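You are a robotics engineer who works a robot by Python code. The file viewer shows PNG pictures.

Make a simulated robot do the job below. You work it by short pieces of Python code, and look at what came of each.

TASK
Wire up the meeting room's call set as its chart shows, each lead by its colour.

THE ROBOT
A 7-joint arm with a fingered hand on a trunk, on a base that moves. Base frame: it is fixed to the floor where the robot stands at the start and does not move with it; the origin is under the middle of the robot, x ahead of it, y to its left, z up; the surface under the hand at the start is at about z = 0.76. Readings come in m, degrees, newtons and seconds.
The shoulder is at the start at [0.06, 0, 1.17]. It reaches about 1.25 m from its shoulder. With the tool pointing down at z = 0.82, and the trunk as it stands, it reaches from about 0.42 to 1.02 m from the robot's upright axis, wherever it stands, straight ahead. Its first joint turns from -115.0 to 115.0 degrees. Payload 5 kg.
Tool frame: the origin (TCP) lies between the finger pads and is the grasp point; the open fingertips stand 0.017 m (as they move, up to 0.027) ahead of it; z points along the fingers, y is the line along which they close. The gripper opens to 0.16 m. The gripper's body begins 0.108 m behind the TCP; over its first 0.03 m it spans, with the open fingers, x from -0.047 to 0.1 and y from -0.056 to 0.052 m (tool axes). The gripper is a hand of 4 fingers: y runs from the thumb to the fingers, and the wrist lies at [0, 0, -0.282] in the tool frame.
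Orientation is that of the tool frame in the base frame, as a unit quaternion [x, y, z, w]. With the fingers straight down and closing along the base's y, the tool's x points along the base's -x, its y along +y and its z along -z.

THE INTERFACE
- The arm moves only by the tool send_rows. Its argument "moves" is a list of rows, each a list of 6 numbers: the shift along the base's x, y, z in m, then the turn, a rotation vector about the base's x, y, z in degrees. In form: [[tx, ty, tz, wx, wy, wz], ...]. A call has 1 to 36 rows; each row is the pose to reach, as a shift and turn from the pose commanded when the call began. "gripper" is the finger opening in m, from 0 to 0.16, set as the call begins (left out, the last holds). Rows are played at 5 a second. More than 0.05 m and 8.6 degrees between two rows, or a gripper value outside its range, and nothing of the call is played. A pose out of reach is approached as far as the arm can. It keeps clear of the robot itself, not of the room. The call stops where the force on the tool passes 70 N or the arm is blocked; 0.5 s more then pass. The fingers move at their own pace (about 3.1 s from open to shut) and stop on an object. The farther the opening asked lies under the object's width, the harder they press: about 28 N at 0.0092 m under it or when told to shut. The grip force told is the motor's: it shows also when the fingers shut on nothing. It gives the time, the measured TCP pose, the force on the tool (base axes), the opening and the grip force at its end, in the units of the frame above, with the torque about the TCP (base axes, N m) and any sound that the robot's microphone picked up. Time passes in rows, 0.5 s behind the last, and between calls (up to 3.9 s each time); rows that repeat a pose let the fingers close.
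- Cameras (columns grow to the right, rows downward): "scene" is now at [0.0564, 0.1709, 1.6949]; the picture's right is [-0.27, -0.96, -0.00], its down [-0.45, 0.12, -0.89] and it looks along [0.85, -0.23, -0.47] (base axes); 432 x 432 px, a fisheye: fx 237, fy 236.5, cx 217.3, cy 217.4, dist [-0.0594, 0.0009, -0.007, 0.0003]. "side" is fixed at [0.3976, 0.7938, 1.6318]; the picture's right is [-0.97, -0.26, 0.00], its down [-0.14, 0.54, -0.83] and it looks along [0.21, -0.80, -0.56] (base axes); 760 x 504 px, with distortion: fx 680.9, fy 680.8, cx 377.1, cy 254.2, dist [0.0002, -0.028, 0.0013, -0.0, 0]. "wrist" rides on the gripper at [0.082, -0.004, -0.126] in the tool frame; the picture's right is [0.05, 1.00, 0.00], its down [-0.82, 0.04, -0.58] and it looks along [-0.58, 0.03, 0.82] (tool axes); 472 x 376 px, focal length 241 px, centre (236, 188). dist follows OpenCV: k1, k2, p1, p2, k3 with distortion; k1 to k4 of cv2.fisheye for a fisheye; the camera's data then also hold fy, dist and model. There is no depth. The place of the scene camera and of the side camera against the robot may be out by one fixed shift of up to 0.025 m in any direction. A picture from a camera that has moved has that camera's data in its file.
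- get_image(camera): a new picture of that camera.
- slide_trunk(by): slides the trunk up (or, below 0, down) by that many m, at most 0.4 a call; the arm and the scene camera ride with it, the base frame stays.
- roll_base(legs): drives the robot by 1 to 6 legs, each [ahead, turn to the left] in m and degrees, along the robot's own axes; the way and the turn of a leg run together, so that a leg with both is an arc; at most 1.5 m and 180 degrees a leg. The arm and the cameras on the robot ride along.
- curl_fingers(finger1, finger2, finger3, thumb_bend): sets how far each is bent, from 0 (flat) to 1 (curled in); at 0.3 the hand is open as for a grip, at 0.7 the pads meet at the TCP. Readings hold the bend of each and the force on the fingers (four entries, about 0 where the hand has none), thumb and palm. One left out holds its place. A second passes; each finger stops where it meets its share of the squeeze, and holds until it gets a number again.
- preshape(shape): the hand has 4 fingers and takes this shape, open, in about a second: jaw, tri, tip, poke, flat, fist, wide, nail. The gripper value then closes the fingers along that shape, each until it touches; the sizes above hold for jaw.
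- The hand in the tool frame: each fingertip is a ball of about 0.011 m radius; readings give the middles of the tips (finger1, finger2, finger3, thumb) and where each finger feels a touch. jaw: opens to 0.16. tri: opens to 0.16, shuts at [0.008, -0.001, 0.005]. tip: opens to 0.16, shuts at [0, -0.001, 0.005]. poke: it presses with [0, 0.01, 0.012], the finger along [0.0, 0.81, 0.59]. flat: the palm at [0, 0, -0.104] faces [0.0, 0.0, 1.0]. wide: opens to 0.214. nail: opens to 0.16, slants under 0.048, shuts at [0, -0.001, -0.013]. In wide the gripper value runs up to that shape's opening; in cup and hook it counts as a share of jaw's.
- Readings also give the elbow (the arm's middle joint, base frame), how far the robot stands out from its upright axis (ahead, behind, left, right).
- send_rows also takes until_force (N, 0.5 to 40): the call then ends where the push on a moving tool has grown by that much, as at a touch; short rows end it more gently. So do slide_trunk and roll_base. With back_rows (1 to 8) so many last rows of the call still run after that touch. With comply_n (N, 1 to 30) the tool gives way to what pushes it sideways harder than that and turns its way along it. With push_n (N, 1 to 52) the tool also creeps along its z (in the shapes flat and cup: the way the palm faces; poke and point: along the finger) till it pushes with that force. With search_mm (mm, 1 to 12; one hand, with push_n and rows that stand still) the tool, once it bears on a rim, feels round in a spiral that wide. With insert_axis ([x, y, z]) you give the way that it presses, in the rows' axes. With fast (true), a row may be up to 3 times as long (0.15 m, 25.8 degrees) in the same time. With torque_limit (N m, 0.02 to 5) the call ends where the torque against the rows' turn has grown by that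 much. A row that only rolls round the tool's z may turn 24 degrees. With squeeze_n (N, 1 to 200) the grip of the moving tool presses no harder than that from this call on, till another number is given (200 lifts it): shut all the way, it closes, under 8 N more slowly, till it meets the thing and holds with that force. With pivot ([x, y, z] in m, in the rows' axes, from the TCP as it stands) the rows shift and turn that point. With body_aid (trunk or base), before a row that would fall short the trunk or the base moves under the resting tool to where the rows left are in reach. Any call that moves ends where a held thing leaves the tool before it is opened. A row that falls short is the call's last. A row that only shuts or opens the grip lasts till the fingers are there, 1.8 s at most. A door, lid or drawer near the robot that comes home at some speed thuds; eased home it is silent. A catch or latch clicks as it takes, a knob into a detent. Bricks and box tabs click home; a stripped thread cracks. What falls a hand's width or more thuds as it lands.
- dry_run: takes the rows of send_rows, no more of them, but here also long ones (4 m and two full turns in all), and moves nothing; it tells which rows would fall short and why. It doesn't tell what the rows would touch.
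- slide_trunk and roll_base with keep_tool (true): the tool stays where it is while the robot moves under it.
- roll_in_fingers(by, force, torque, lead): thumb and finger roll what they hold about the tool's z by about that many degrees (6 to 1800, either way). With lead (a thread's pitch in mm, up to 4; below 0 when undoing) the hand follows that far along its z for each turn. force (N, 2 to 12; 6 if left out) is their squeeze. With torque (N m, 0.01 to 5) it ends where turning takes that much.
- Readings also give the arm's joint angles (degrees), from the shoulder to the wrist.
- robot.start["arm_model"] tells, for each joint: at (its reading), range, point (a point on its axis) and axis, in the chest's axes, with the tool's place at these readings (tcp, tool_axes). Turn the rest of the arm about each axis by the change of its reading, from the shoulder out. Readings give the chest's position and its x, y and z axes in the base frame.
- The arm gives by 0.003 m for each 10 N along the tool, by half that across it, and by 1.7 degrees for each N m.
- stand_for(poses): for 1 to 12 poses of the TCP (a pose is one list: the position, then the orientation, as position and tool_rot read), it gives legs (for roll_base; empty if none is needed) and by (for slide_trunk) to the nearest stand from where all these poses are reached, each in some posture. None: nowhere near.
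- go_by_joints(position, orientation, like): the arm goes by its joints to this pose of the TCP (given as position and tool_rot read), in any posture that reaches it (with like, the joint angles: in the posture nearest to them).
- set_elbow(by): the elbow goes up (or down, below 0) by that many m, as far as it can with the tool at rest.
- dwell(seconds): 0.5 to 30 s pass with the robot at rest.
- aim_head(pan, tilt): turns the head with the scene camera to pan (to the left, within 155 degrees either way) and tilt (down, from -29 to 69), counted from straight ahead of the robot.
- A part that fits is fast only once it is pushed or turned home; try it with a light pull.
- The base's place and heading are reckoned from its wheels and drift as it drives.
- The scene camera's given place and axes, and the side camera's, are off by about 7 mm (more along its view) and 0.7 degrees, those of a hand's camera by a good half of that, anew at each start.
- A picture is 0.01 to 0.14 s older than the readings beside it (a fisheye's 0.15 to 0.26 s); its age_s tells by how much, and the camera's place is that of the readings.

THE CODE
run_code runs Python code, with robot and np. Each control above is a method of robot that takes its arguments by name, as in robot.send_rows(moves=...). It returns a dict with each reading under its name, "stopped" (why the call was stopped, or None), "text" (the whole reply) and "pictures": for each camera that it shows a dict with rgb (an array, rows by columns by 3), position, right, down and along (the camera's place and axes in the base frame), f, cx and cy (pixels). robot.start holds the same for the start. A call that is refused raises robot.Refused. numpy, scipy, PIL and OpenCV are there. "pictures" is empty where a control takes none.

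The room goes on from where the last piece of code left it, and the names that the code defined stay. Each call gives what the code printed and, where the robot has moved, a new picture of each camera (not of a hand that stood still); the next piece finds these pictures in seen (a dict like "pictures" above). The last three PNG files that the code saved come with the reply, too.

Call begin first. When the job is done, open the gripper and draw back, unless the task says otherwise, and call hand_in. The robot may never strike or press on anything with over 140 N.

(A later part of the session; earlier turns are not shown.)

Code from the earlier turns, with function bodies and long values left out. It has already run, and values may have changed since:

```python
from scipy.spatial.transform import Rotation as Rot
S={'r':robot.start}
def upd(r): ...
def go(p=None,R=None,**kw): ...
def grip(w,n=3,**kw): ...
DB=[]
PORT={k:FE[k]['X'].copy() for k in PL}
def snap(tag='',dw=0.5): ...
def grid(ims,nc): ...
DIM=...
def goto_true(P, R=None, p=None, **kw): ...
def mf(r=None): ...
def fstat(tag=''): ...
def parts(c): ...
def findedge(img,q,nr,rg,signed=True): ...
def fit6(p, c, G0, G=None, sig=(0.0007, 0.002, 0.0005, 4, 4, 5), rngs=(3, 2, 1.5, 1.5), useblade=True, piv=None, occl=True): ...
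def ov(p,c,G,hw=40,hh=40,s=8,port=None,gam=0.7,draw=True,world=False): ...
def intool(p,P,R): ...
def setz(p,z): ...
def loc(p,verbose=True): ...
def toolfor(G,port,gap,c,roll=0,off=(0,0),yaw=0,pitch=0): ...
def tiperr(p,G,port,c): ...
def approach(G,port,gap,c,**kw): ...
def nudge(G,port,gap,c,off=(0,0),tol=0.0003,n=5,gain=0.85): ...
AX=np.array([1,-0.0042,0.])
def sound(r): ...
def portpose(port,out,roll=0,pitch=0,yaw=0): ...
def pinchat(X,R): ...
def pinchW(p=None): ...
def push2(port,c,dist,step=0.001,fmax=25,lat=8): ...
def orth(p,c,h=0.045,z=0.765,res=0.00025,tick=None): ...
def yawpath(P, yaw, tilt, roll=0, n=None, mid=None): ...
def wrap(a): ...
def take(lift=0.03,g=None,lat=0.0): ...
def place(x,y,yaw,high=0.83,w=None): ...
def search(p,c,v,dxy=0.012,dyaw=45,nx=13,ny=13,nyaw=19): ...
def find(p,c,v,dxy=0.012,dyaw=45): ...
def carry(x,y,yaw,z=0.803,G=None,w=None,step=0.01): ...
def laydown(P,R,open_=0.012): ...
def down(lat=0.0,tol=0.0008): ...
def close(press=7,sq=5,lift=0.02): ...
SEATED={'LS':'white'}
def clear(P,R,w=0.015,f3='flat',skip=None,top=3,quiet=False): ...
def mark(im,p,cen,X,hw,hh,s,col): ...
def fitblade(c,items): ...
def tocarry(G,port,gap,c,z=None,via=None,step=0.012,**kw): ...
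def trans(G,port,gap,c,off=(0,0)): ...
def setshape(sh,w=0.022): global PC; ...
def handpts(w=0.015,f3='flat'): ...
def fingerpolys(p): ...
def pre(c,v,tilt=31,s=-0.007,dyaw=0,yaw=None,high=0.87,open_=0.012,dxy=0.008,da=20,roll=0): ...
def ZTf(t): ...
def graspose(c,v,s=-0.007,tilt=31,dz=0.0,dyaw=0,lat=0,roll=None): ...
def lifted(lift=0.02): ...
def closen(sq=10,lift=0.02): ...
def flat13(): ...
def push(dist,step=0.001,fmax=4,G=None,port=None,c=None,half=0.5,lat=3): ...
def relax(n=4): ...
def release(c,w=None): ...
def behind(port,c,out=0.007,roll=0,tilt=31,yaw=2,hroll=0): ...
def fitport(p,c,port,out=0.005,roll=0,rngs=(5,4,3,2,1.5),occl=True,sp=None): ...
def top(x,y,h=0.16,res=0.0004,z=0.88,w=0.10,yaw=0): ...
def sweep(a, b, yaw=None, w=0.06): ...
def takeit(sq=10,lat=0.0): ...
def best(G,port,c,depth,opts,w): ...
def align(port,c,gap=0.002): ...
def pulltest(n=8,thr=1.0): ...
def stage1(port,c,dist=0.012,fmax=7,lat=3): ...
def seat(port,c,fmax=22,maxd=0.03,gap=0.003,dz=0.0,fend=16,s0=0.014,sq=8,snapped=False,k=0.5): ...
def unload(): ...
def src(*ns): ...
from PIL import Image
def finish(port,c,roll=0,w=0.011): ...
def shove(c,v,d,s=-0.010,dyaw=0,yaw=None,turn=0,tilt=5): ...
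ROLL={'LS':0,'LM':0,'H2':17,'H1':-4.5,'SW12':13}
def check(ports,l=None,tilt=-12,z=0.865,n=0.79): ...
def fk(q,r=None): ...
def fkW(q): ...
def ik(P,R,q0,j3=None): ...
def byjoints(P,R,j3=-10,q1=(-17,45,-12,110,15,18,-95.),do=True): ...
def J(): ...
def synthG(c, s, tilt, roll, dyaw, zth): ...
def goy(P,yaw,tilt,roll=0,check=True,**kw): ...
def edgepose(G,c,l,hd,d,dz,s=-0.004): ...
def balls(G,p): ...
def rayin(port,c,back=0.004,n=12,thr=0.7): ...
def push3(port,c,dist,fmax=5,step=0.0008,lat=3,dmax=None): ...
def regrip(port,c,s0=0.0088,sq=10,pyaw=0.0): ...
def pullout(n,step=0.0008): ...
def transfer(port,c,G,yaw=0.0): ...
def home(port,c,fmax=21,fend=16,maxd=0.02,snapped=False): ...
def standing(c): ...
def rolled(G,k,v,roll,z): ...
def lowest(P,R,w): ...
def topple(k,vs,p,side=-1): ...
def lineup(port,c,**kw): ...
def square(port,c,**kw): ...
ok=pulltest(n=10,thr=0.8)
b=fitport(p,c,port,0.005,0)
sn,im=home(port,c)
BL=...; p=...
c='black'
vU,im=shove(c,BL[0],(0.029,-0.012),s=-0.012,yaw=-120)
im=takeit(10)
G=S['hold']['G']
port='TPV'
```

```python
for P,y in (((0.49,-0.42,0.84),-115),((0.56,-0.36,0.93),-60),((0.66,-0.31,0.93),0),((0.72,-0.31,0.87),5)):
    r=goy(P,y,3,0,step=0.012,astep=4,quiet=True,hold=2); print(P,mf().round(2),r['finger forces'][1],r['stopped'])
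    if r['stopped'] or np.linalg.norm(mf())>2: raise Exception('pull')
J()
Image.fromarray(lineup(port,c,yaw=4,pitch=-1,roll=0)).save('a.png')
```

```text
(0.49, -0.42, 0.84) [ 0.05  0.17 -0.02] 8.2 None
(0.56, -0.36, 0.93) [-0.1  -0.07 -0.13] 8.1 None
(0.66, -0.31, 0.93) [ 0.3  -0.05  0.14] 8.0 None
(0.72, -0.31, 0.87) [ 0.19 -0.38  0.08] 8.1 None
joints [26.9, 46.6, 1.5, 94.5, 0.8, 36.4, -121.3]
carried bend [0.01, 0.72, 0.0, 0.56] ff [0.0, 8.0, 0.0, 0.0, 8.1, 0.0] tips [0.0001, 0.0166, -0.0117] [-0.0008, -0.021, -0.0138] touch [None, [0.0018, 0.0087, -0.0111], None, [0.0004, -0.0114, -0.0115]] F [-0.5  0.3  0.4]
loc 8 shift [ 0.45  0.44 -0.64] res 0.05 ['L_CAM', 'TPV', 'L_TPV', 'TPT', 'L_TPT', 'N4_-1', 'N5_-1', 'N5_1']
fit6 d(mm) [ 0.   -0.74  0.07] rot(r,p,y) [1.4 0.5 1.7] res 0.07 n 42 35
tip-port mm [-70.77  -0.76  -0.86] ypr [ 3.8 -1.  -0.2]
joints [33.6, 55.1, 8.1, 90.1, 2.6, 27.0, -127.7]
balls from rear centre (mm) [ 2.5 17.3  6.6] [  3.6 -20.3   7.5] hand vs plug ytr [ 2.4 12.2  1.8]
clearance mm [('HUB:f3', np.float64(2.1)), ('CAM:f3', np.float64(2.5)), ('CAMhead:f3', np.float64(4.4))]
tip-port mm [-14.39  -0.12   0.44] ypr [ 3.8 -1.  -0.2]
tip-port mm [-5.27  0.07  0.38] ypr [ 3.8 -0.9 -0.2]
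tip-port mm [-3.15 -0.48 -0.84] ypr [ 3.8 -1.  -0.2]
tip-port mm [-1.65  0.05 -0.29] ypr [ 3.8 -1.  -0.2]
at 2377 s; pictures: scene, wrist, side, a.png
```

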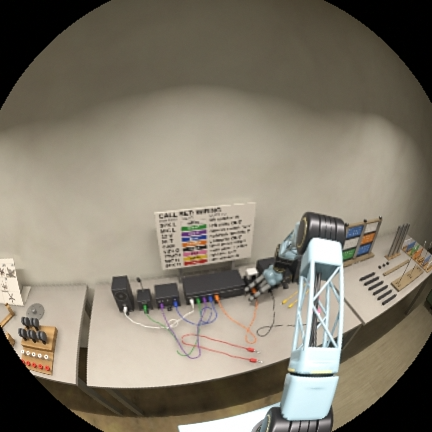

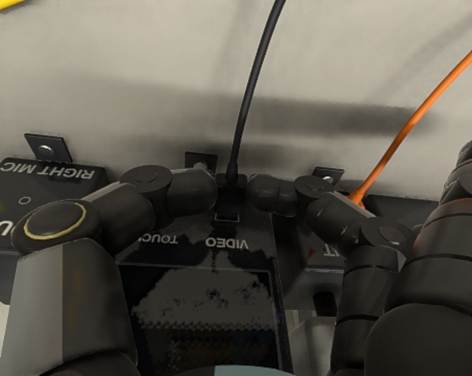

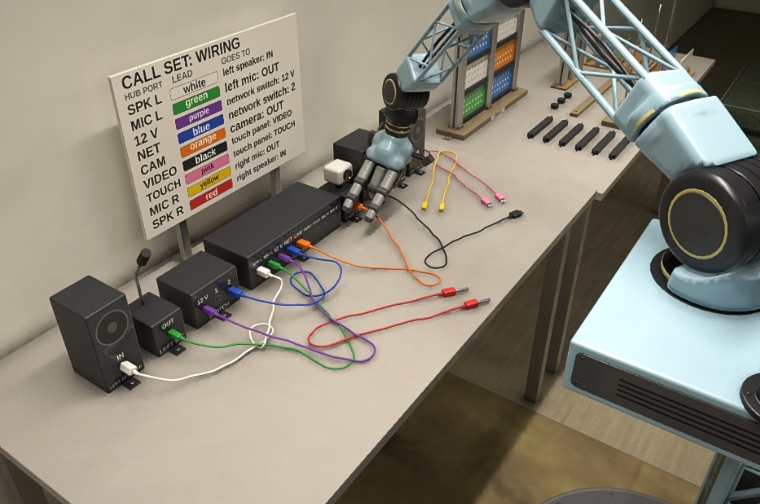

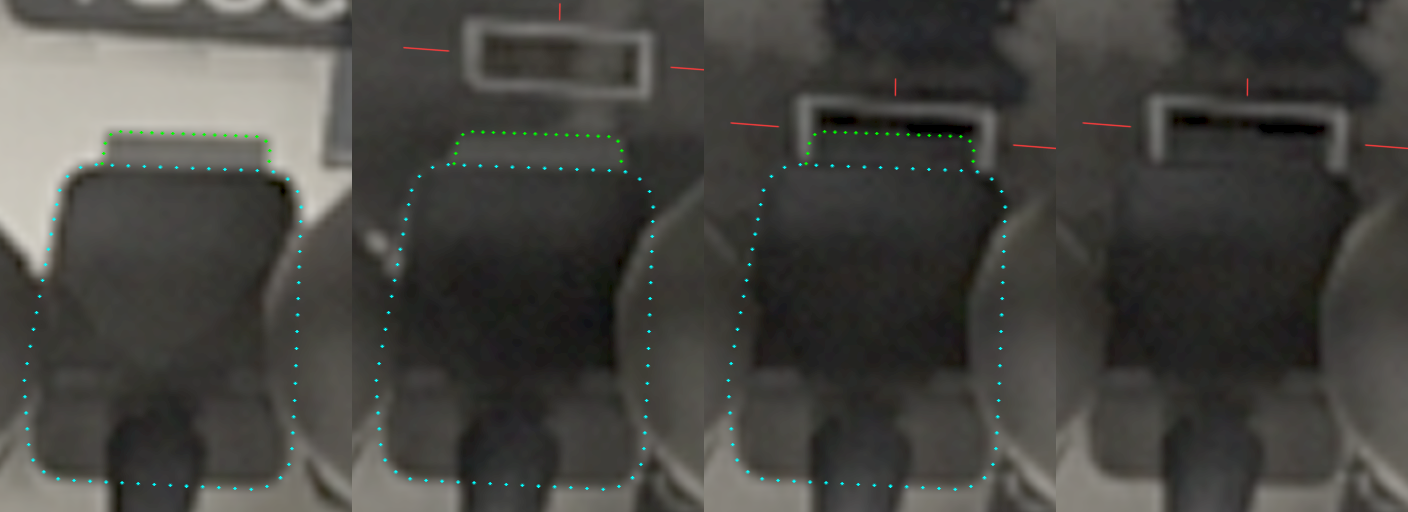

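```python
G=S['hold']['G']; clear(*toolfor(G,port,-0.006,c,yaw=4,pitch=-1),0.017,skip=port,top=6)
e,im=push3(port,c,0.010,fmax=7,dmax=5.5); Image.fromarray(im).save('a.png')
ok=pulltest(n=10,thr=0.8); print(ok)
p=snap('in'); loc(p,False); b=fitport(p,c,port,0.005,0); Image.fromarray(ov(p,c,portpose(port,*b),25,32,8,port=port,world=True,gam=0.5)).save('b.png')
```

```text
clearance mm [('HUB:f3', np.float64(1.1)), ('CAM:f3', np.float64(1.6)), ('CAMhead:f3', np.float64(3.4)), ('TP:f3', np.float64(5.9)), ('plugCAM:f2', np.float64(19.6)), ('RM:th', np.float64(21.0))]
0.3:[-0.3 -0.2 0.3] f2 8.1 th 8.1 | 0.3:[0.1 0.2 -0.0] f2 8.1 th 8.1 | 2.0:[-1.0 -0.3 -0.2] f2 8.1 th 8.4 | 2.6:[-2.0 0.1 0.0] f2 8.3 th 8.2 | 1.8:[-2.1 -0.2 0.1] f2 8.3 th 8.2 | 1.5:[-3.6 0.6 1.0] f2 8.8 th 8.1 | 2.6:[-3.3 0.2 0.4] f2 8.4 th 8.4 | 2.7:[-5.1 -0.2 0.6] f2 8.7 th 8.5 | 4.9:[-6.5 -0.2 1.0] f2 8.9 th 8.5 | 3.8:[-5.7 -0.0 0.6] f2 8.8 th 8.4 | 4.2:[-7.7 0.2 1.2] f2 9.2 th 8.5
tip-port mm [ 4.63 -0.1   0.9 ] ypr [ 3.7 -1.  -0.2]
 bend [0.01, 0.72, 0.0, 0.56] ff [0.0, 9.2, 0.0, 0.1, 8.5, 0.0] tips [0.0001, 0.0166, -0.0117] [-0.0008, -0.021, -0.0138] touch [None, [-0.0001, 0.0095, -0.012], None, [-0.0004, -0.0107, -0.0118]] F [-7.2 -0.1  1.3]
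pull [np.float64(-7.5), np.float64(-5.8), np.float64(-3.8), np.float64(-1.9), np.float64(-1.3), np.float64(1.0)]
True
loc: too few 1
fitport TPV out mm 0.1 roll -0.6 pitch 11.9 yaw 2.3 res 0.3 63
at 2395 s; pictures: scene, wrist, side, a.png, b.png
```

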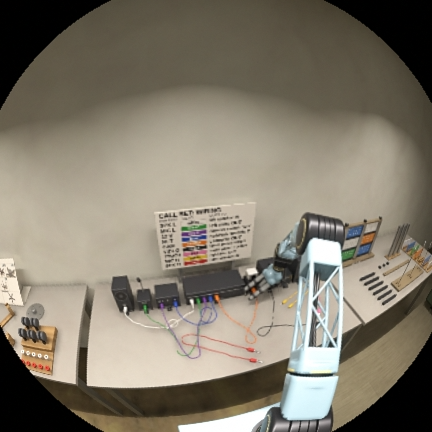

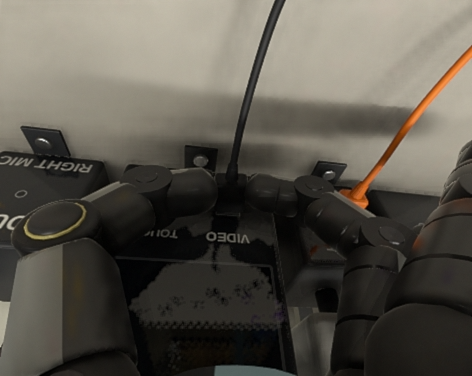

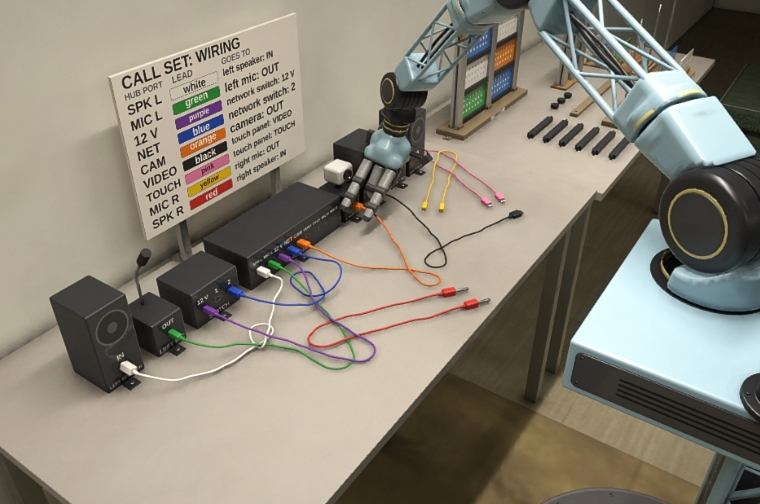

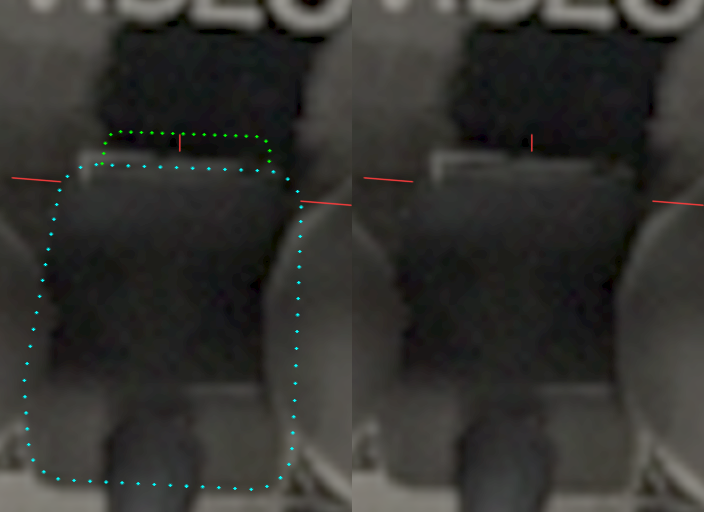

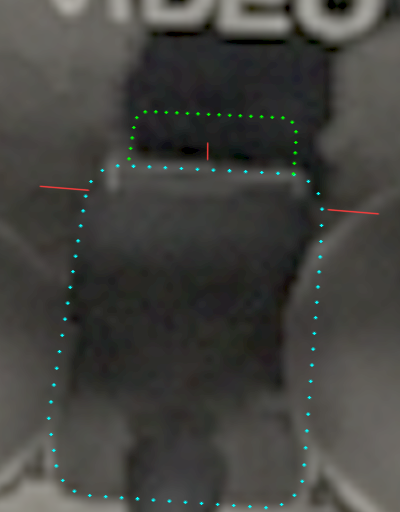

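```python
release(c,DIM[c][1]+0.007)
im=behind(port,c,0.0045,roll=0); p=S['beh']['p']; J()
def bright(im,g=0.6,k=2.2): return (255*np.clip(im/255.*k,0,1)**g).astype(np.uint8)
Image.fromarray(np.hstack([im]+[bright(ov(p,c,portpose(port,0.0045,0,0,0),35,40,7,port=port,world=True,gam=1,draw=d),0.9,2.8) for d in (1,0)])).save('b.png')
```

```text
open bend [0.02, 0.69, 0.01, 0.53] ff [0.1, 0.1, 0.0, 0.0, 0.0, 0.1] tips [-0.0002, 0.0228, -0.012] [0.0003, -0.0257, -0.0144] touch None F [-0.4 -0.2  0.3]
loc 7 shift [0.18 0.32 0.21] res 0.07 ['H9', 'L_TPV', 'L_RM', 'N4_-1', 'N5_-1', 'N6_-1', 'N6_1']
fitport TPV out mm 2.1 roll -0.2 pitch 2.5 yaw 3.3 res 0.13 56
joints [45.3, 54.3, 22.3, 98.1, 5.6, 4.3, -133.6]
at 2412 s; pictures: scene, wrist, side, b.png
```

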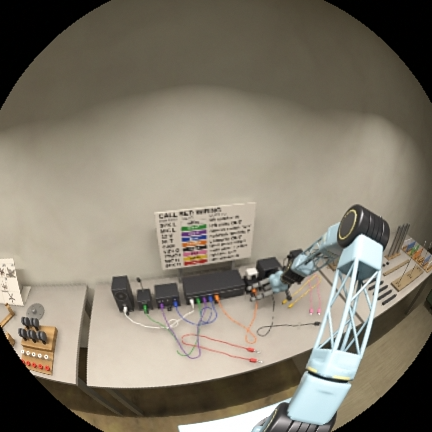

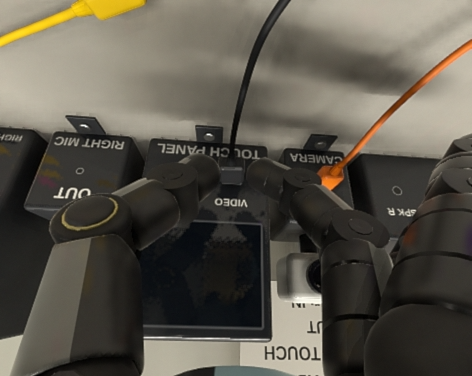

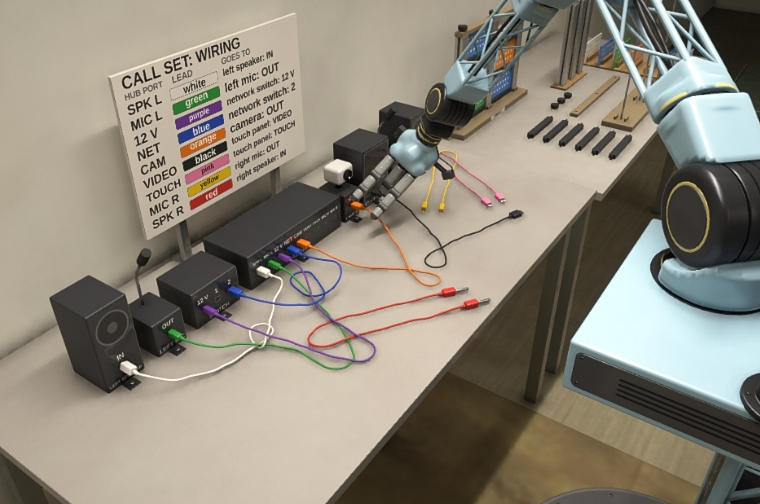

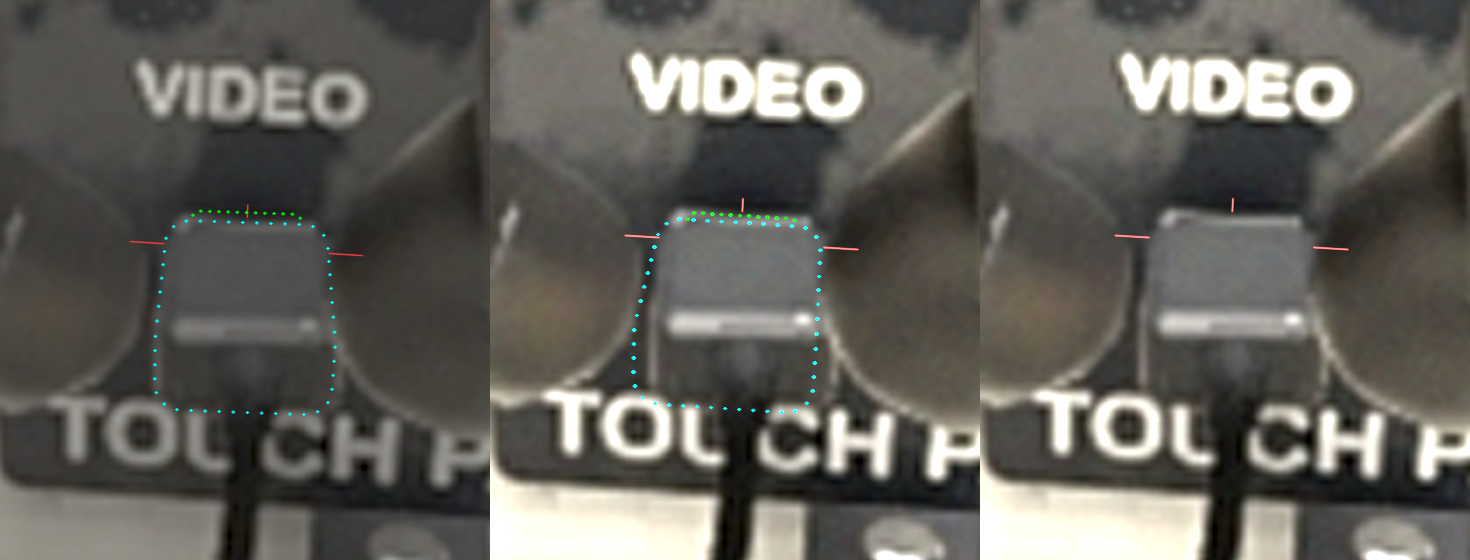

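```python
S['beh']['b']=np.array([0.005,0,0,3.5])
def regrip(port,c,s0=0.0088,sq=10,pyaw=0.0,fit=True):
    b,R,p=[S['beh'][k_] for k_ in('b','R','p')]
    Pp,Rp=portpose(port,b[0],b[1],b[2]*0.5,b[3]*0.8); X0=Pp+Rp.apply([-0.028-s0-0.0015,0,0])
    Pp,Rp=portpose(port,b[0],0,0,pyaw); X1=Pp+Rp.apply([-0.028-s0,0,0])
    goto_true(pinchat(X0+[0,0,0.012],R),step=0.006,p=p,quiet=True); goto_true(pinchat(X0,R),step=0.004,hold=2,p=p,quiet=True)
    grip(0.010,2,squeeze_n=sq)
    for it in range(4):
        p=snap('str'); loc(p,False); e=pinchW(p)-X1
        if abs(e).max()<0.0005 or mf()[0]<-2.5: break
        go(S['cmd'][0]-0.8*e,step=0.002,hold=3,quiet=True)
    print('e',(e*1000).round(1),mf().round(1)); fstat('caged')
    grip(0.0,2,squeeze_n=sq); upd(robot.dwell(seconds=2.0)); fstat('on relief'); flat13()
    p=snap('str'); loc(p,False); print('pinch',((pinchW(p)-PORT[port])*1000).round(1))
    b=fitport(p,c,port,b[0],0) if fit else np.array([b[0],0,0,pyaw])
    G=intool(p,*portpose(port,*b)); S['hold']=dict(c=c,G0=G,G=G,held=True); balls(G,p)
    im=ov(p,c,G,30,35,8,port=port,gam=0.6 if c!='black' else 1)
    return im if c!='black' else bright(im,0.9,2.8)
im=regrip(port,c,s0=0.0095,sq=12,fit=False)
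pullout(4); p=snap('str'); G=S['hold']['G']
Image.fromarray(np.hstack([im,bright(ov(p,c,G,30,35,8,port=port,gam=1),0.9,2.8)])).save('a.png')
```

```text
e [ 0.1  0.4 -0.6] [-0.3 -0.5 -0. ]
caged bend [0.01, 0.67, 0.02, 0.68] ff [0.0, 0.1, 0.1, 0.1, 0.4, 0.0] tips [-0.0005, 0.0158, 0.0059] [-0.0002, -0.0175, 0.0046] touch [None, None, None, [-0.0075, -0.0086, 0.0085]] F [-0.3 -0.5 -0. ]
on relief bend [0.22, 0.71, 0.26, 0.68] ff [0.0, 6.9, 0.0, 0.1, 7.0, 0.0] tips [-0.0001, 0.0092, 0.0065] [-0.0003, -0.015, 0.0044] touch [None, [-0.0041, 0.003, 0.0078], None, [-0.0042, -0.0083, 0.0068]] F [-2.8 -0.1  0. ]
flat bend [0.01, 0.71, 0.01, 0.68] ff [0.1, 7.0, 0.0, 0.0, 7.1, 0.0] tips [-0.0001, 0.0092, 0.0065] [-0.0003, -0.015, 0.0044] touch [None, [-0.004, 0.0025, 0.008], None, [-0.0037, -0.0079, 0.0071]] F [-2.8 -0.1  0.1]
pinch [-43.2   0.4   0.5]
balls from rear centre (mm) [-10.2   9.4  -0.8] [-10.4 -14.8   1.1] hand vs plug ytr [ 2.1 30.9 -0.3]
-43.6 F[-1.2 0.0 -0.1] f2 6.4 th 6.6 gap 24.2 [-0.0034, 0.0027, 0.0086] [-0.003, -0.008, 0.0062] None
-43.9 F[2.3 -0.2 0.0] f2 5.1 th 6.0 gap 24.2 [-0.0023, 0.0023, 0.0067] [-0.0028, -0.0073, 0.0081] None
-43.9 F[2.6 -0.3 0.0] f2 5.0 th 5.9 gap 24.2 [-0.0012, 0.002, 0.0069] [-0.0025, -0.0073, 0.0071] None
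-46.6 F[0.3 -0.1 -0.0] f2 6.3 th 6.3 gap 24.2 [-0.0028, 0.0031, 0.007] [-0.003, -0.0068, 0.0068] None
at 2432 s; pictures: scene, wrist, side, a.png
```

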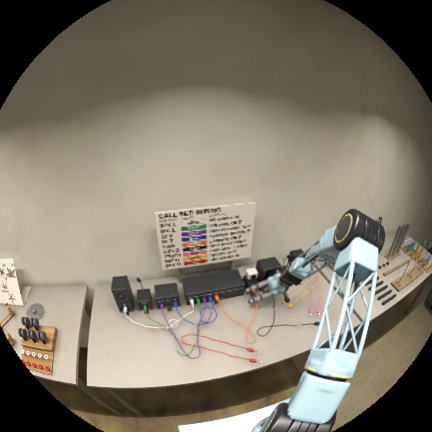

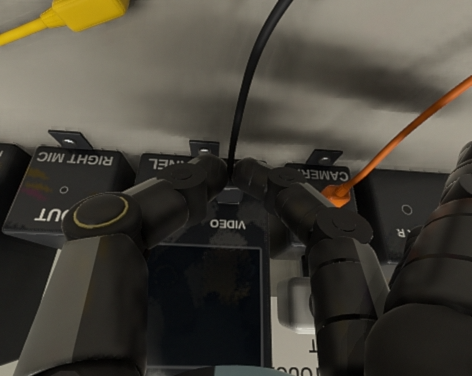

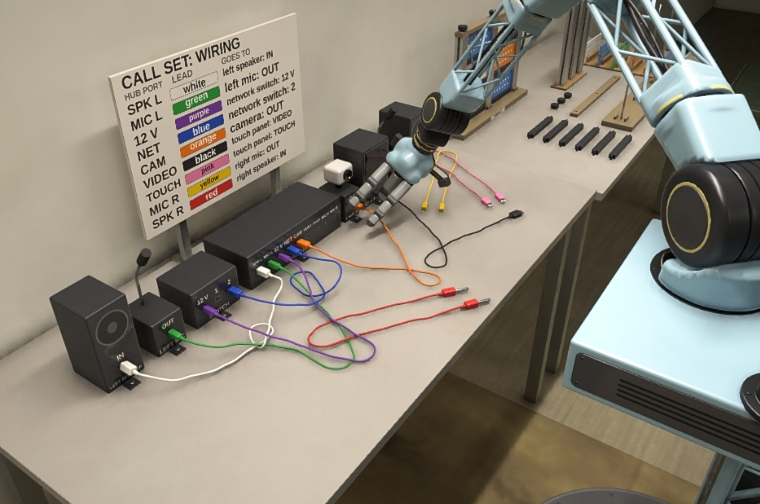

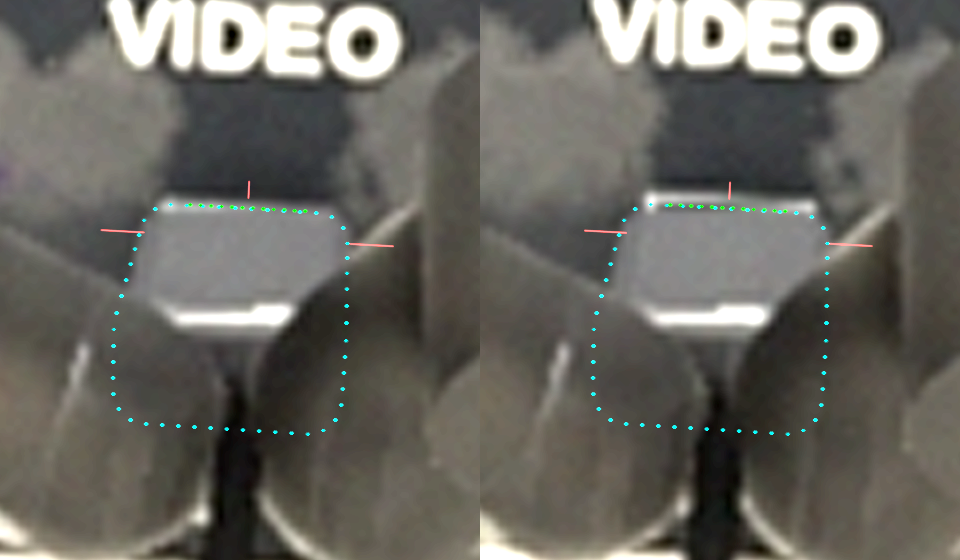

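```python
def transfer(port,c,G,yaw=0.0,fit=True):
    P,R=toolfor(G,port,0.02,c,yaw=yaw); clear(*toolfor(G,port,-0.0087,c,yaw=yaw),0.002,skip=port,top=3)
    r=go(S['cmd'][0]+[-0.025,0,0.012],step=0.005,quiet=True); r=go(S['cmd'][0]+[-0.005,0,0.018],step=0.006,quiet=True)
    if r['stopped']: raise Exception(r['stopped'])
    r=go(P+[-0.015,0,0.03],R,step=0.01,astep=2,quiet=True)
    if r['stopped']: raise Exception(r['stopped'])
    r=go(P+[0,0,0.001],R,step=0.005,hold=3,quiet=True); fstat('carried'); J()
    p=snap('hold'); loc(p)
    if fit: G=fit6(p,c,G,(G[0],G[1]*Rot.from_rotvec([0.3,0.2,0.2],degrees=True)),sig=(0.0004,0.001,0.0005,5,8,8),useblade=False)
    S['hold']['G']=G; tiperr(p,G,port,c)
    pB=trans(G,port,0.006,c); pC=nudge(G,port,0.002,c,n=4,gain=0.7)
    im=grid([ov(x,c,G,22,32,8,port=port,draw=d,gam=0.7 if c!='black' else 1) for x,d in((p,1),(pB,1),(pC,1),(pC,0))],4)
    return im if c!='black' else bright(im,0.9,2.8)
go(S['cmd'][0]-AX*0.008,step=0.001,hold=2,quiet=True); fstat()
port='H6'; im=transfer(port,c,G,fit=False); Image.fromarray(im).save('a.png')
```

```text
bend [0.0, 0.71, 0.01, 0.68] ff [0.0, 6.2, 0.0, 0.0, 6.4, 0.0] tips [-0.0001, 0.0092, 0.0065] [-0.0003, -0.015, 0.0044] touch [None, [-0.0031, 0.0031, 0.008], None, [-0.0026, -0.0066, 0.007]] F [0.  0.  0.1]
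clearance mm [('relH5:f2', np.float64(-0.2)), ('plugH5:f2', np.float64(3.9)), ('plugH2:f3', np.float64(15.2))]
carried bend [0.0, 0.71, 0.01, 0.68] ff [0.1, 6.4, 0.0, 0.0, 6.7, 0.0] tips [-0.0001, 0.0092, 0.0065] [-0.0003, -0.015, 0.0044] touch [None, [-0.003, 0.003, 0.0085], None, [-0.0029, -0.0065, 0.0072]] F [-0.1 -0.2 -0.5]
joints [20.3, 49.6, 14.4, 112.2, 15.1, -11.6, -121.5]
loc 5 shift [-0.5  -0.31 -0.67] res 0.03 ['L_H5', 'H6', 'L_H6', 'N4_-1', 'N4_1']
tip-port mm [-19.74  -2.04   0.45] ypr [-0.1  0.1  0. ]
tip-port mm [-6.3  -0.27  0.04] ypr [-0.3  0.1  0. ]
tip-port mm [-3.4  -0.18 -0.12] ypr [-0.1  0.2  0. ]
tip-port mm [-2.38 -0.51  0.68] ypr [-0.1  0.2  0.1]
tip-port mm [-1.98  0.49 -0.54] ypr [-0.1  0.1  0. ]
tip-port mm [-1.98  0.51 -0.54] ypr [-0.1  0.1  0. ]
at 2450 s; pictures: scene, wrist, side, a.png
```

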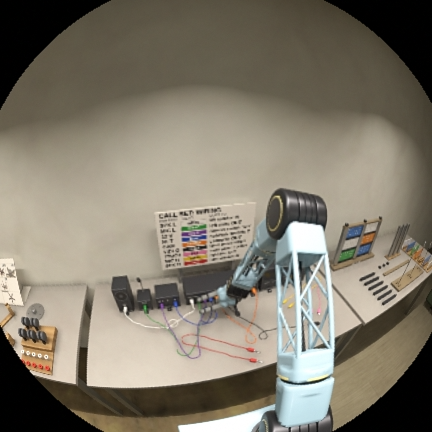

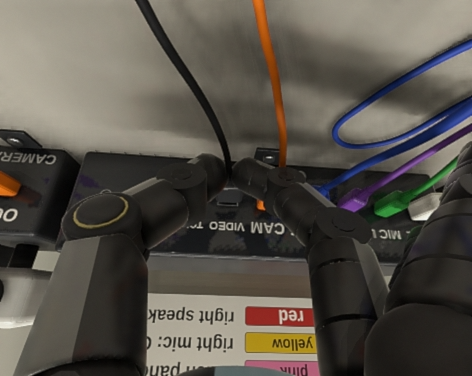

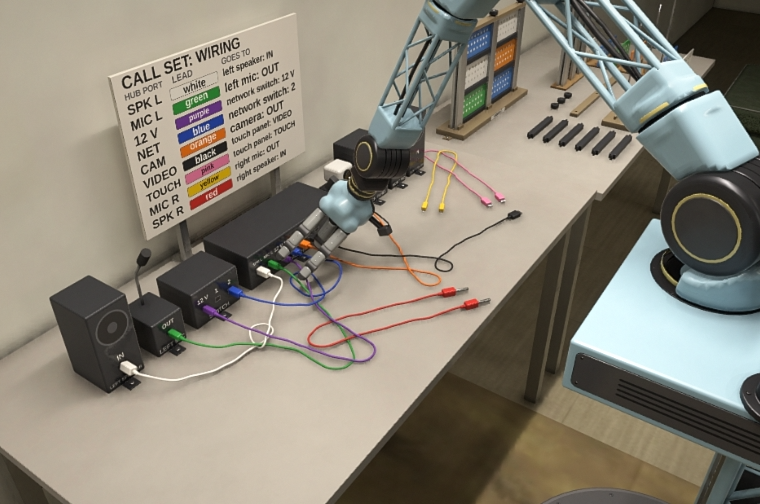

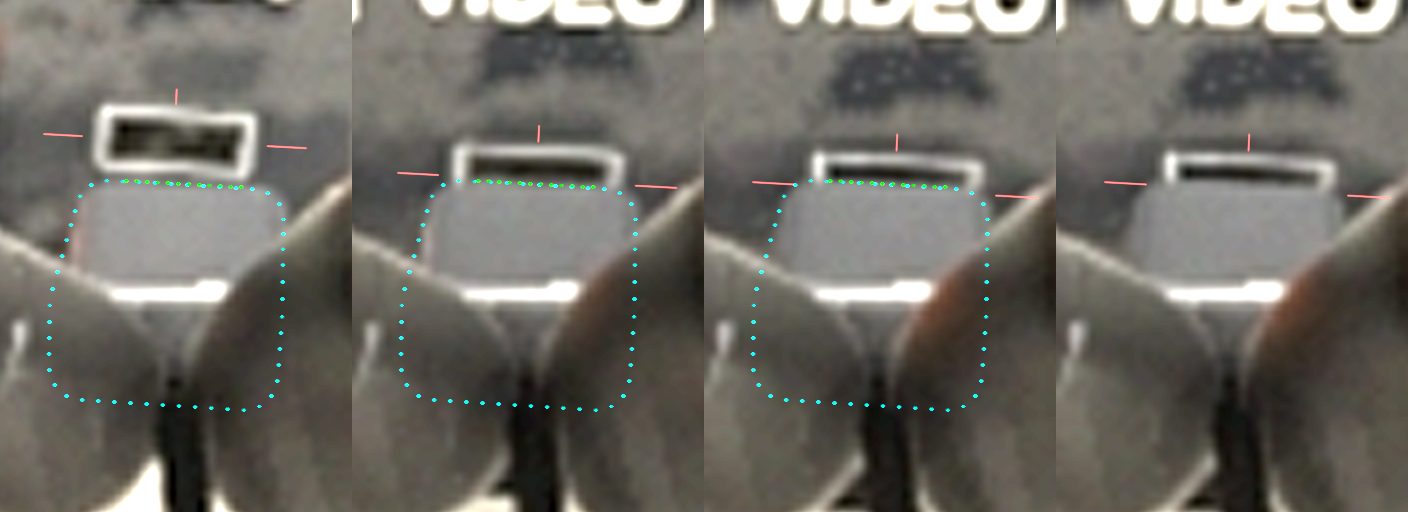

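```python
go(S['cmd'][0]+[0.0004,-0.0002,0.0002],hold=3,quiet=True); p=snap('app'); loc(p,False); tiperr(p,G,port,c)
e,im=push3(port,c,0.010,fmax=5,dmax=6); Image.fromarray(bright(im,1.2,1.6)).save('a.png')
if e[0]>0.0028:
    sn,im=home(port,c); print(sn); Image.fromarray(im).save('b.png')
```

```text
tip-port mm [-0.94  0.21 -0.78] ypr [-0.2  0.1  0.1]
-0.5:[0.0 0.3 -0.5] f2 6.6 th 6.9 | 0.1:[-0.7 -0.1 -0.1] f2 6.4 th 7.5 | 0.7:[-2.1 -0.7 -0.2] f2 6.9 th 7.5 | 0.7:[-2.4 -0.2 -0.1] f2 7.5 th 7.4 | 3.6:[-4.2 0.3 0.1] f2 8.5 th 7.4 | 4.1:[-5.4 0.2 -0.1] f2 8.2 th 7.6
tip-port mm [ 2.45  0.03 -0.12] ypr [-0.2  0.2  0. ]
 bend [0.0, 0.71, 0.01, 0.68] ff [0.0, 8.3, 0.1, 0.0, 7.7, 0.0] tips [0.0003, 0.0081, 0.0061] [-0.0003, -0.015, 0.0044] touch [None, [-0.0037, 0.0027, 0.0075], None, [-0.0032, -0.0088, 0.006]] F [-4.2 -0.3 -0.1]
at 2458 s; pictures: scene, wrist, side, a.png
```

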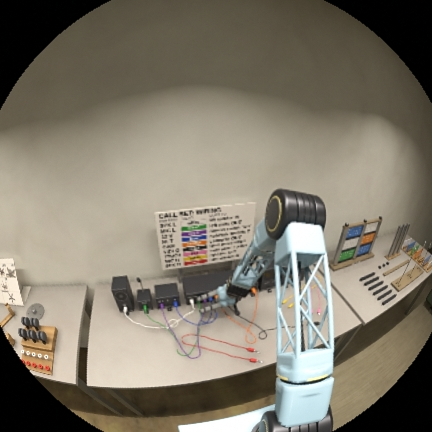

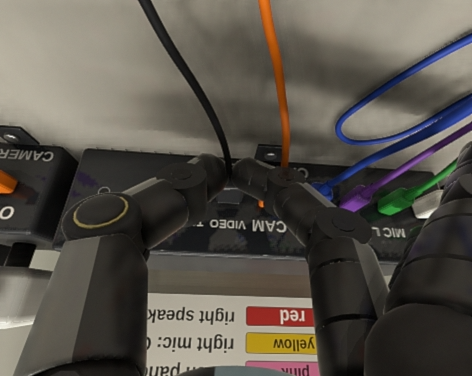

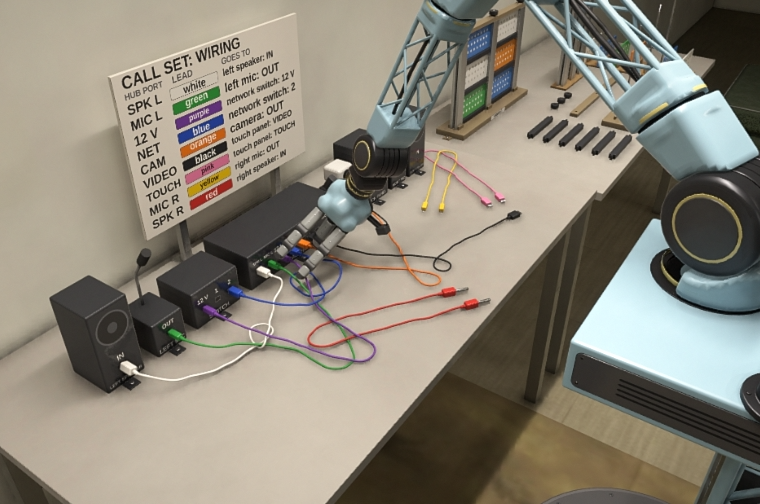

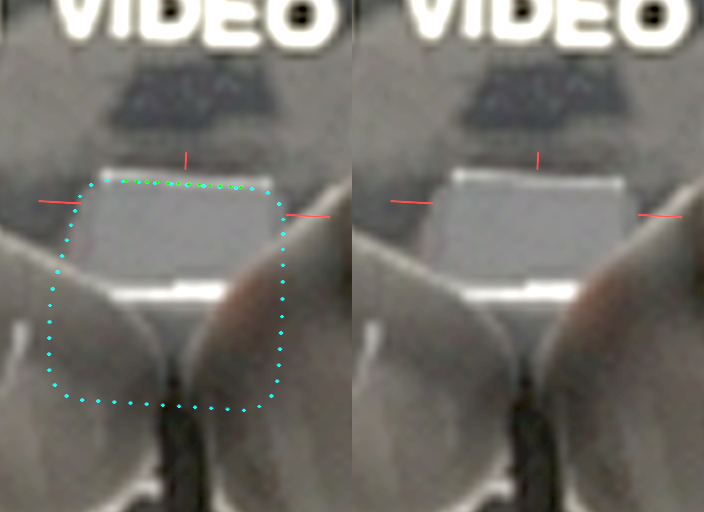

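```python
sn,im=home(port,c); print(sn); Image.fromarray(im).save('a.png')
if sn:
    im=finish(port,c,0); ROLL['H6']=0
    im=check(['H5','H6'],l=-0.07); Image.fromarray(bright(im,1.2,1.5)).save('b.png')
    goy([0.62,-0.35,0.9],0,0,0,quiet=True)
    p,o=top(0.56,-0.42,h=0.16,res=0.0004,z=0.88,w=0.12); Image.fromarray(o).save('c.png'); J()
    vU,e,n=find(p,'black',vU,0.02,25); print(vU,e,n)
```

```text
-44:[-5.6 0.2 -0.0] | -44:[-6.8 -0.5 0.2] | -43:[-7.9 -0.4 0.2] | -43:[-9.2 -0.8 0.3] | -42:[-11.3 -0.3 -0.2] | -42:[-11.6 -0.3 0.2] | -39:[-9.0 -0.0 0.1]['heard: snap'] | -39:[-9.1 -1.0 0.1] | -38:[-8.9 -0.1 -0.1] | -38:[-10.6 0.2 0.1] | -37:[-13.4 0.5 -0.8] | -37:[-15.6 1.2 0.1] | -37:[-16.4 0.5 0.5]
end bend [0.0, 0.71, 0.01, 0.68] ff [0.0, 11.8, 0.0, 0.0, 12.6, 0.0] tips [0.0003, 0.009, 0.0063] [-0.0003, -0.015, 0.0044] touch [None, [-0.0038, 0.0041, 0.0081], None, [-0.0049, -0.0104, 0.0076]] F [-16.4   0.5   0.5]
pinch [-37.3   1.4   0.2]
True
fitport H6 out mm 0.7 roll -3.0 pitch -2.0 yaw 1.3 res 0.13 83
loc 4 shift [-0.51  0.14 -0.36] res 0.03 ['L_H3', 'L_H4', 'L_H5', 'L_H8']
fitport H5 out mm 0.8 roll 2.4 pitch 0.0 yaw -5.1 res 0.23 76
fitport H6 out mm 0.4 roll -0.8 pitch -0.3 yaw 0.8 res 0.14 81
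joints [30.7, 41.5, -12.2, 105.2, 13.7, 34.6, -141.0]
[   0.5414   -0.4869 -108.2876] 0.08007698373800734 67
at 2486 s; pictures: scene, wrist, side, a.png, b.png, c.png
```

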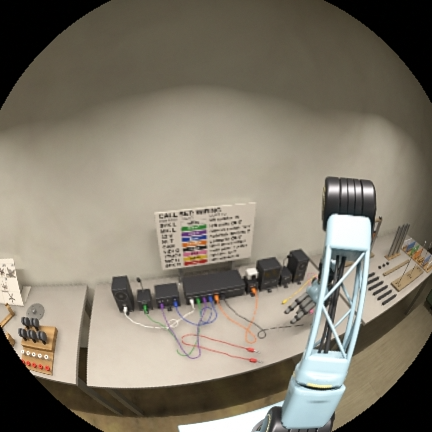

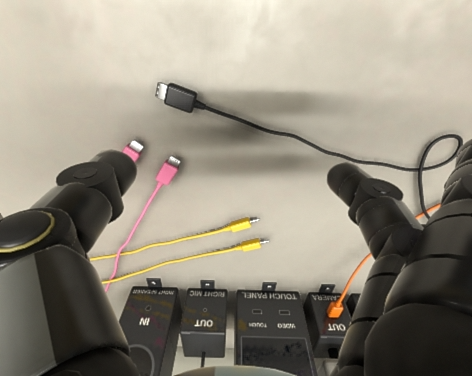

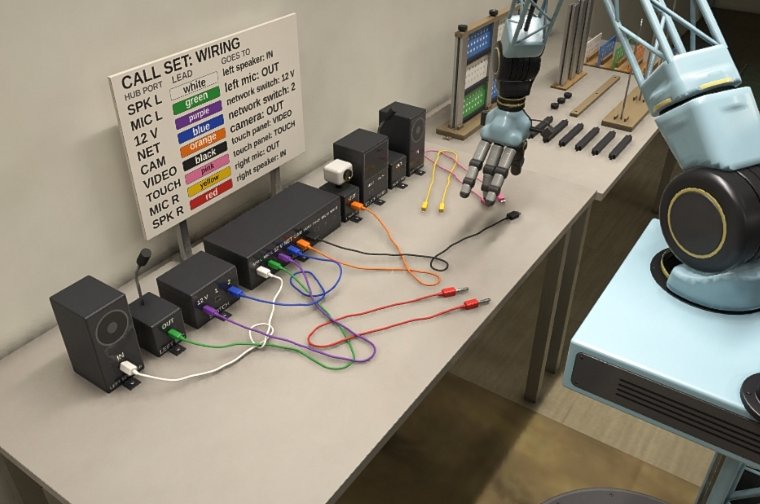

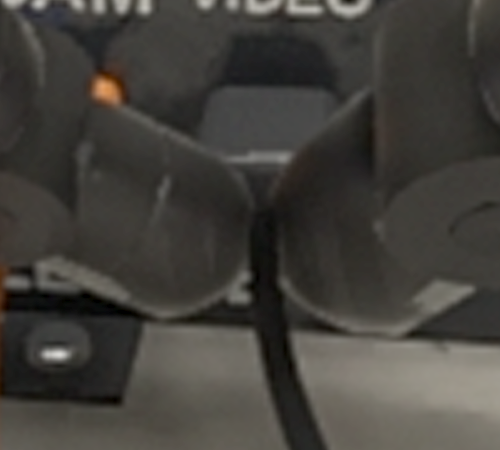

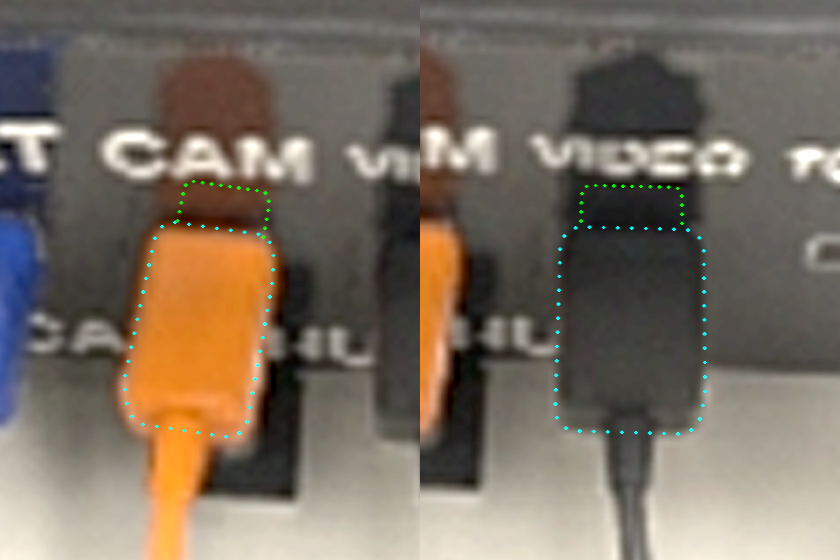

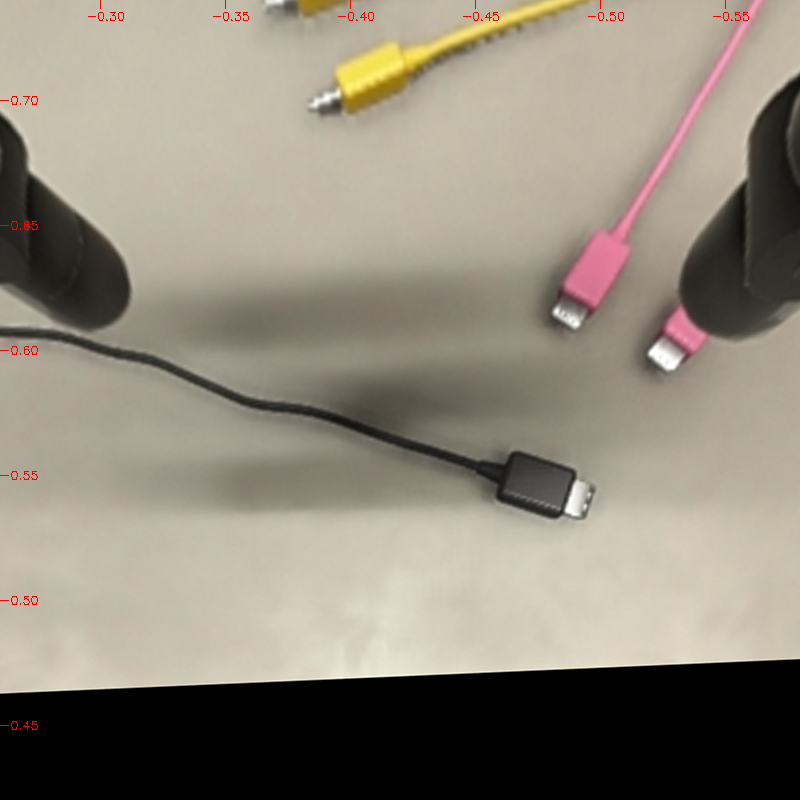

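```python
def finish(port,c,roll=0,w=0.007):
    unload(); grip(w,2)
    go(S['cmd'][0]+[-0.007,-0.0005,0.003],step=0.002,quiet=True); go(S['cmd'][0]+[-0.004,0,0.021],step=0.005,quiet=True); grip(0.024,2)
    p=snap('look'); loc(p,False); b=fitport(p,c,port,0.0,roll,rngs=(3,2,1.5)); SEATED[port]=c
    return ov(p,c,portpose(port,0,*b[1:]),35,45,5,port=port,world=True,gam=0.6)
goy([0.55,-0.46,0.87],-108,0,0,quiet=True,gripper=0.031); J()
vU,im=shove(c,vU,(-0.052,0.004),s=-0.014,yaw=-108,turn=-8)
go(S['cmd'][0]+[0,0,0.025],step=0.02,quiet=True)
setshape('nail',0.030)
im=pre(c,vU,tilt=12,s=-0.0025,open_=0.011,roll=3.2,dyaw=4,yaw=-116,high=0.84); J()
im=takeit(10); Image.fromarray(im).save('b.png')
G=S['hold']['G']; port='TPV'; assert S['hold']['held']
best(G,port,c,0.004,[(2,0,0),(3,0,0),(4,0,0)],0.017)
for P,y in (((0.50,-0.44,0.84),-112),((0.57,-0.36,0.96),-60),((0.66,-0.31,0.96),0),((0.72,-0.31,0.87),5)):
    r=goy(P,y,3,0,step=0.012,astep=4,quiet=True,hold=2); print(P,mf().round(2),r['finger forces'][1],r['stopped'])
    if r['stopped'] or np.linalg.norm(mf())>2: raise Exception('pull')
Image.fromarray(lineup(port,c,yaw=4,pitch=-1,roll=0)).save('a.png')
```

```text
joints [16.7, 49.7, -36.9, 101.8, 42.3, 43.3, -57.8]
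pre [   0.5411   -0.488  -108.2694] 0.06 67 w 0.0302
clearance mm [('RM:f1', np.float64(177.7)), ('RS:f1', np.float64(178.5))]
touchdown 4 [ 0.5448 -0.4737  0.7796] [-0.19 -0.14  1.15] [0.1, 0.1, 0.0, 0.0, 1.0, 0.0] [None, None, None, [0.008, -0.0324, 0.0188]]
[ 0.2 -0.  -0.2] None
now [   0.5003   -0.4678 -132.3014] 0.15 48
pre [   0.5029   -0.4653 -132.8902] 0.08 66 w 0.0308
clearance mm [('RS:f1', np.float64(215.4)), ('RM:f1', np.float64(216.1))]
joints [8.4, 57.7, -41.1, 108.5, 49.7, 28.6, -39.7]
touchdown 0 [ 0.5204 -0.4478  0.7622] [-0.58  0.06  2.57] [0.4, 0.0, 0.0, 0.0, 0.0, 0.0] [[0.0316, 0.1279, -0.0089], None, None, None]
down [   0.5042   -0.4635 -132.0223] 0.24 66 s -3.5 lat 0.1 h 7.5
touchdown 0 [ 0.5186 -0.4474  0.7638] [-1.    0.08  3.12] [3.2, 0.0, 0.1, 0.1, 0.1, 0.1] [[0.0323, 0.1242, -0.0071], None, None, None]
stands high 0.7637999999999999
Traceback (most recent call last):
  File "code171", line 11, in <module>
    im=takeit(10); Image.fromarray(im).save('b.png')
  File "code70", line 3, in takeit
    down(lat=lat); go(S['cmd'][0]+[0,0,0.0003],quiet=True); im=closen(sq)
    ~~~~^^^^^^^^^
  File "code48", line 10, in down
    if zc>ZTf(tilt)+0.0022: print('stands high',zc); raise Exception('stands high')
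                                                     ^^^^^^^^^^^^^^^^^^^^^^^^^^^^^^
Exception: stands high
at 2523 s; pictures: scene, wrist, side
```

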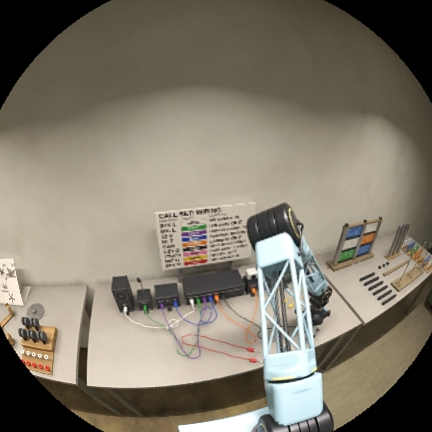

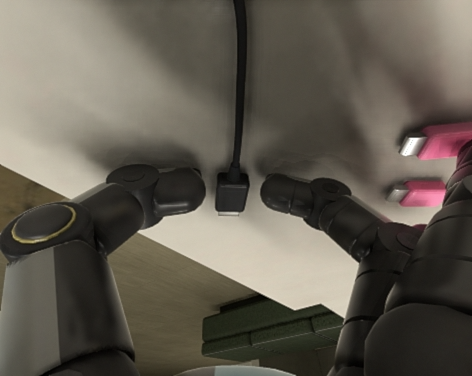

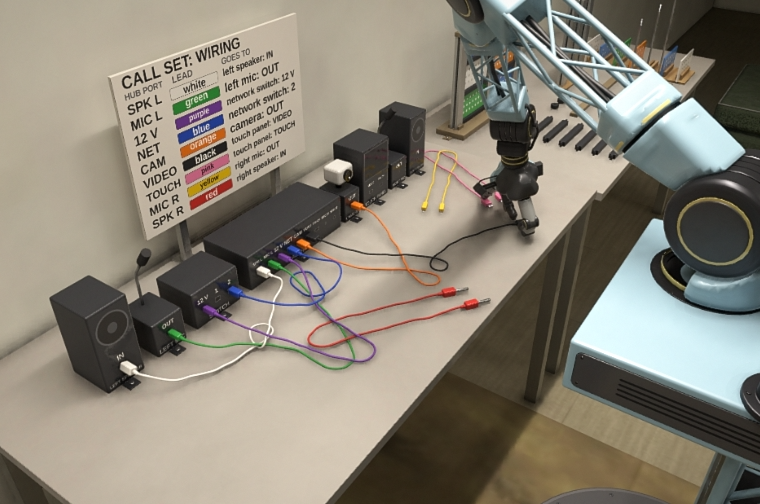

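```python
go(S['cmd'][0]+[0,0,0.03],step=0.008,quiet=True)
im=pre(c,(0.5042,-0.4635,-132),tilt=3,s=-0.0025,open_=0.011,roll=3.8,dyaw=4,yaw=-128,high=0.79); J()
im=takeit(10); Image.fromarray(im).save('b.png')
G=S['hold']['G']; port='TPV'; assert S['hold']['held']
best(G,port,c,0.004,[(2,0,0),(3,0,0),(4,0,0),(4,2,0)],0.017)
```

```text
pre [   0.5028   -0.4647 -132.7277] 0.07 66 w 0.0306
clearance mm [('RS:f1', np.float64(215.5)), ('RM:f1', np.float64(216.0))]
joints [16.7, 54.0, -34.0, 108.6, 53.8, 29.9, -48.3]
touchdown 3 [ 0.5199 -0.447   0.7615] [0.08 0.1  1.21] [0.0, 0.0, 0.1, 0.0, 0.8, 0.0] [None, None, None, [0.001, -0.0286, -0.0008]]
down [   0.5025   -0.4642 -132.47  ] 0.2 67 s -3.1 lat 0.6 h 6.7
closed bend [0.08, 0.72, 0.22, 0.56] ff [3.8, 8.3, 0.3, 0.1, 8.4, 0.1] tips [0.0003, 0.0171, -0.0121] [-0.0006, -0.0211, -0.0145] touch [[0.0305, 0.1162, -0.0008], [0.0, 0.0085, -0.0112], [-0.0301, 0.1002, 0.0114], [0.0006, -0.0106, -0.0122]] F [ 1.5 -1.   3.5]
lift bend [0.27, 0.72, 0.27, 0.56] ff [0.0, 7.9, 0.0, 0.1, 8.2, 0.0] tips [0.0, 0.0158, -0.0119] [0.0004, -0.0216, -0.0144] touch [None, [0.0001, 0.0095, -0.0112], None, [0.0001, -0.0115, -0.0132]] F [ 0.2 -0.6 -0.4]
fit6 d(mm) [ 0.54 -0.18  0.56] rot(r,p,y) [-1.   3.1  1.1] res 0.05 n 45 40
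balls from rear centre (mm) [ 1.8 16.7  6.3] [  3.5 -20.8   5.7] hand vs plug ytr [2.9 6.1 4.7]
flat bend [0.0, 0.72, 0.03, 0.56] ff [0.0, 8.0, 0.0, 0.0, 8.1, 0.1] tips [0.0, 0.0158, -0.0119] [0.0004, -0.0216, -0.0144] touch [None, [-0.0003, 0.0093, -0.0119], None, [-0.0005, -0.0114, -0.0131]] F [ 0.  -0.1 -0.3]
(2, 0, 0) clearance mm [('TP:f3', np.float64(-1.7)), ('CAM:f3', np.float64(-0.4))]
(3, 0, 0) clearance mm [('TP:palm', np.float64(-1.6)), ('CAM:f3', np.float64(1.4))]
(4, 0, 0) clearance mm [('TP:palm', np.float64(-2.1)), ('CAMhead:f3', np.float64(2.3))]
(4, 2, 0) clearance mm [('TP:palm', np.float64(-0.1)), ('CAM:f3', np.float64(4.3))]
at 2546 s; pictures: scene, wrist, side, b.png
```

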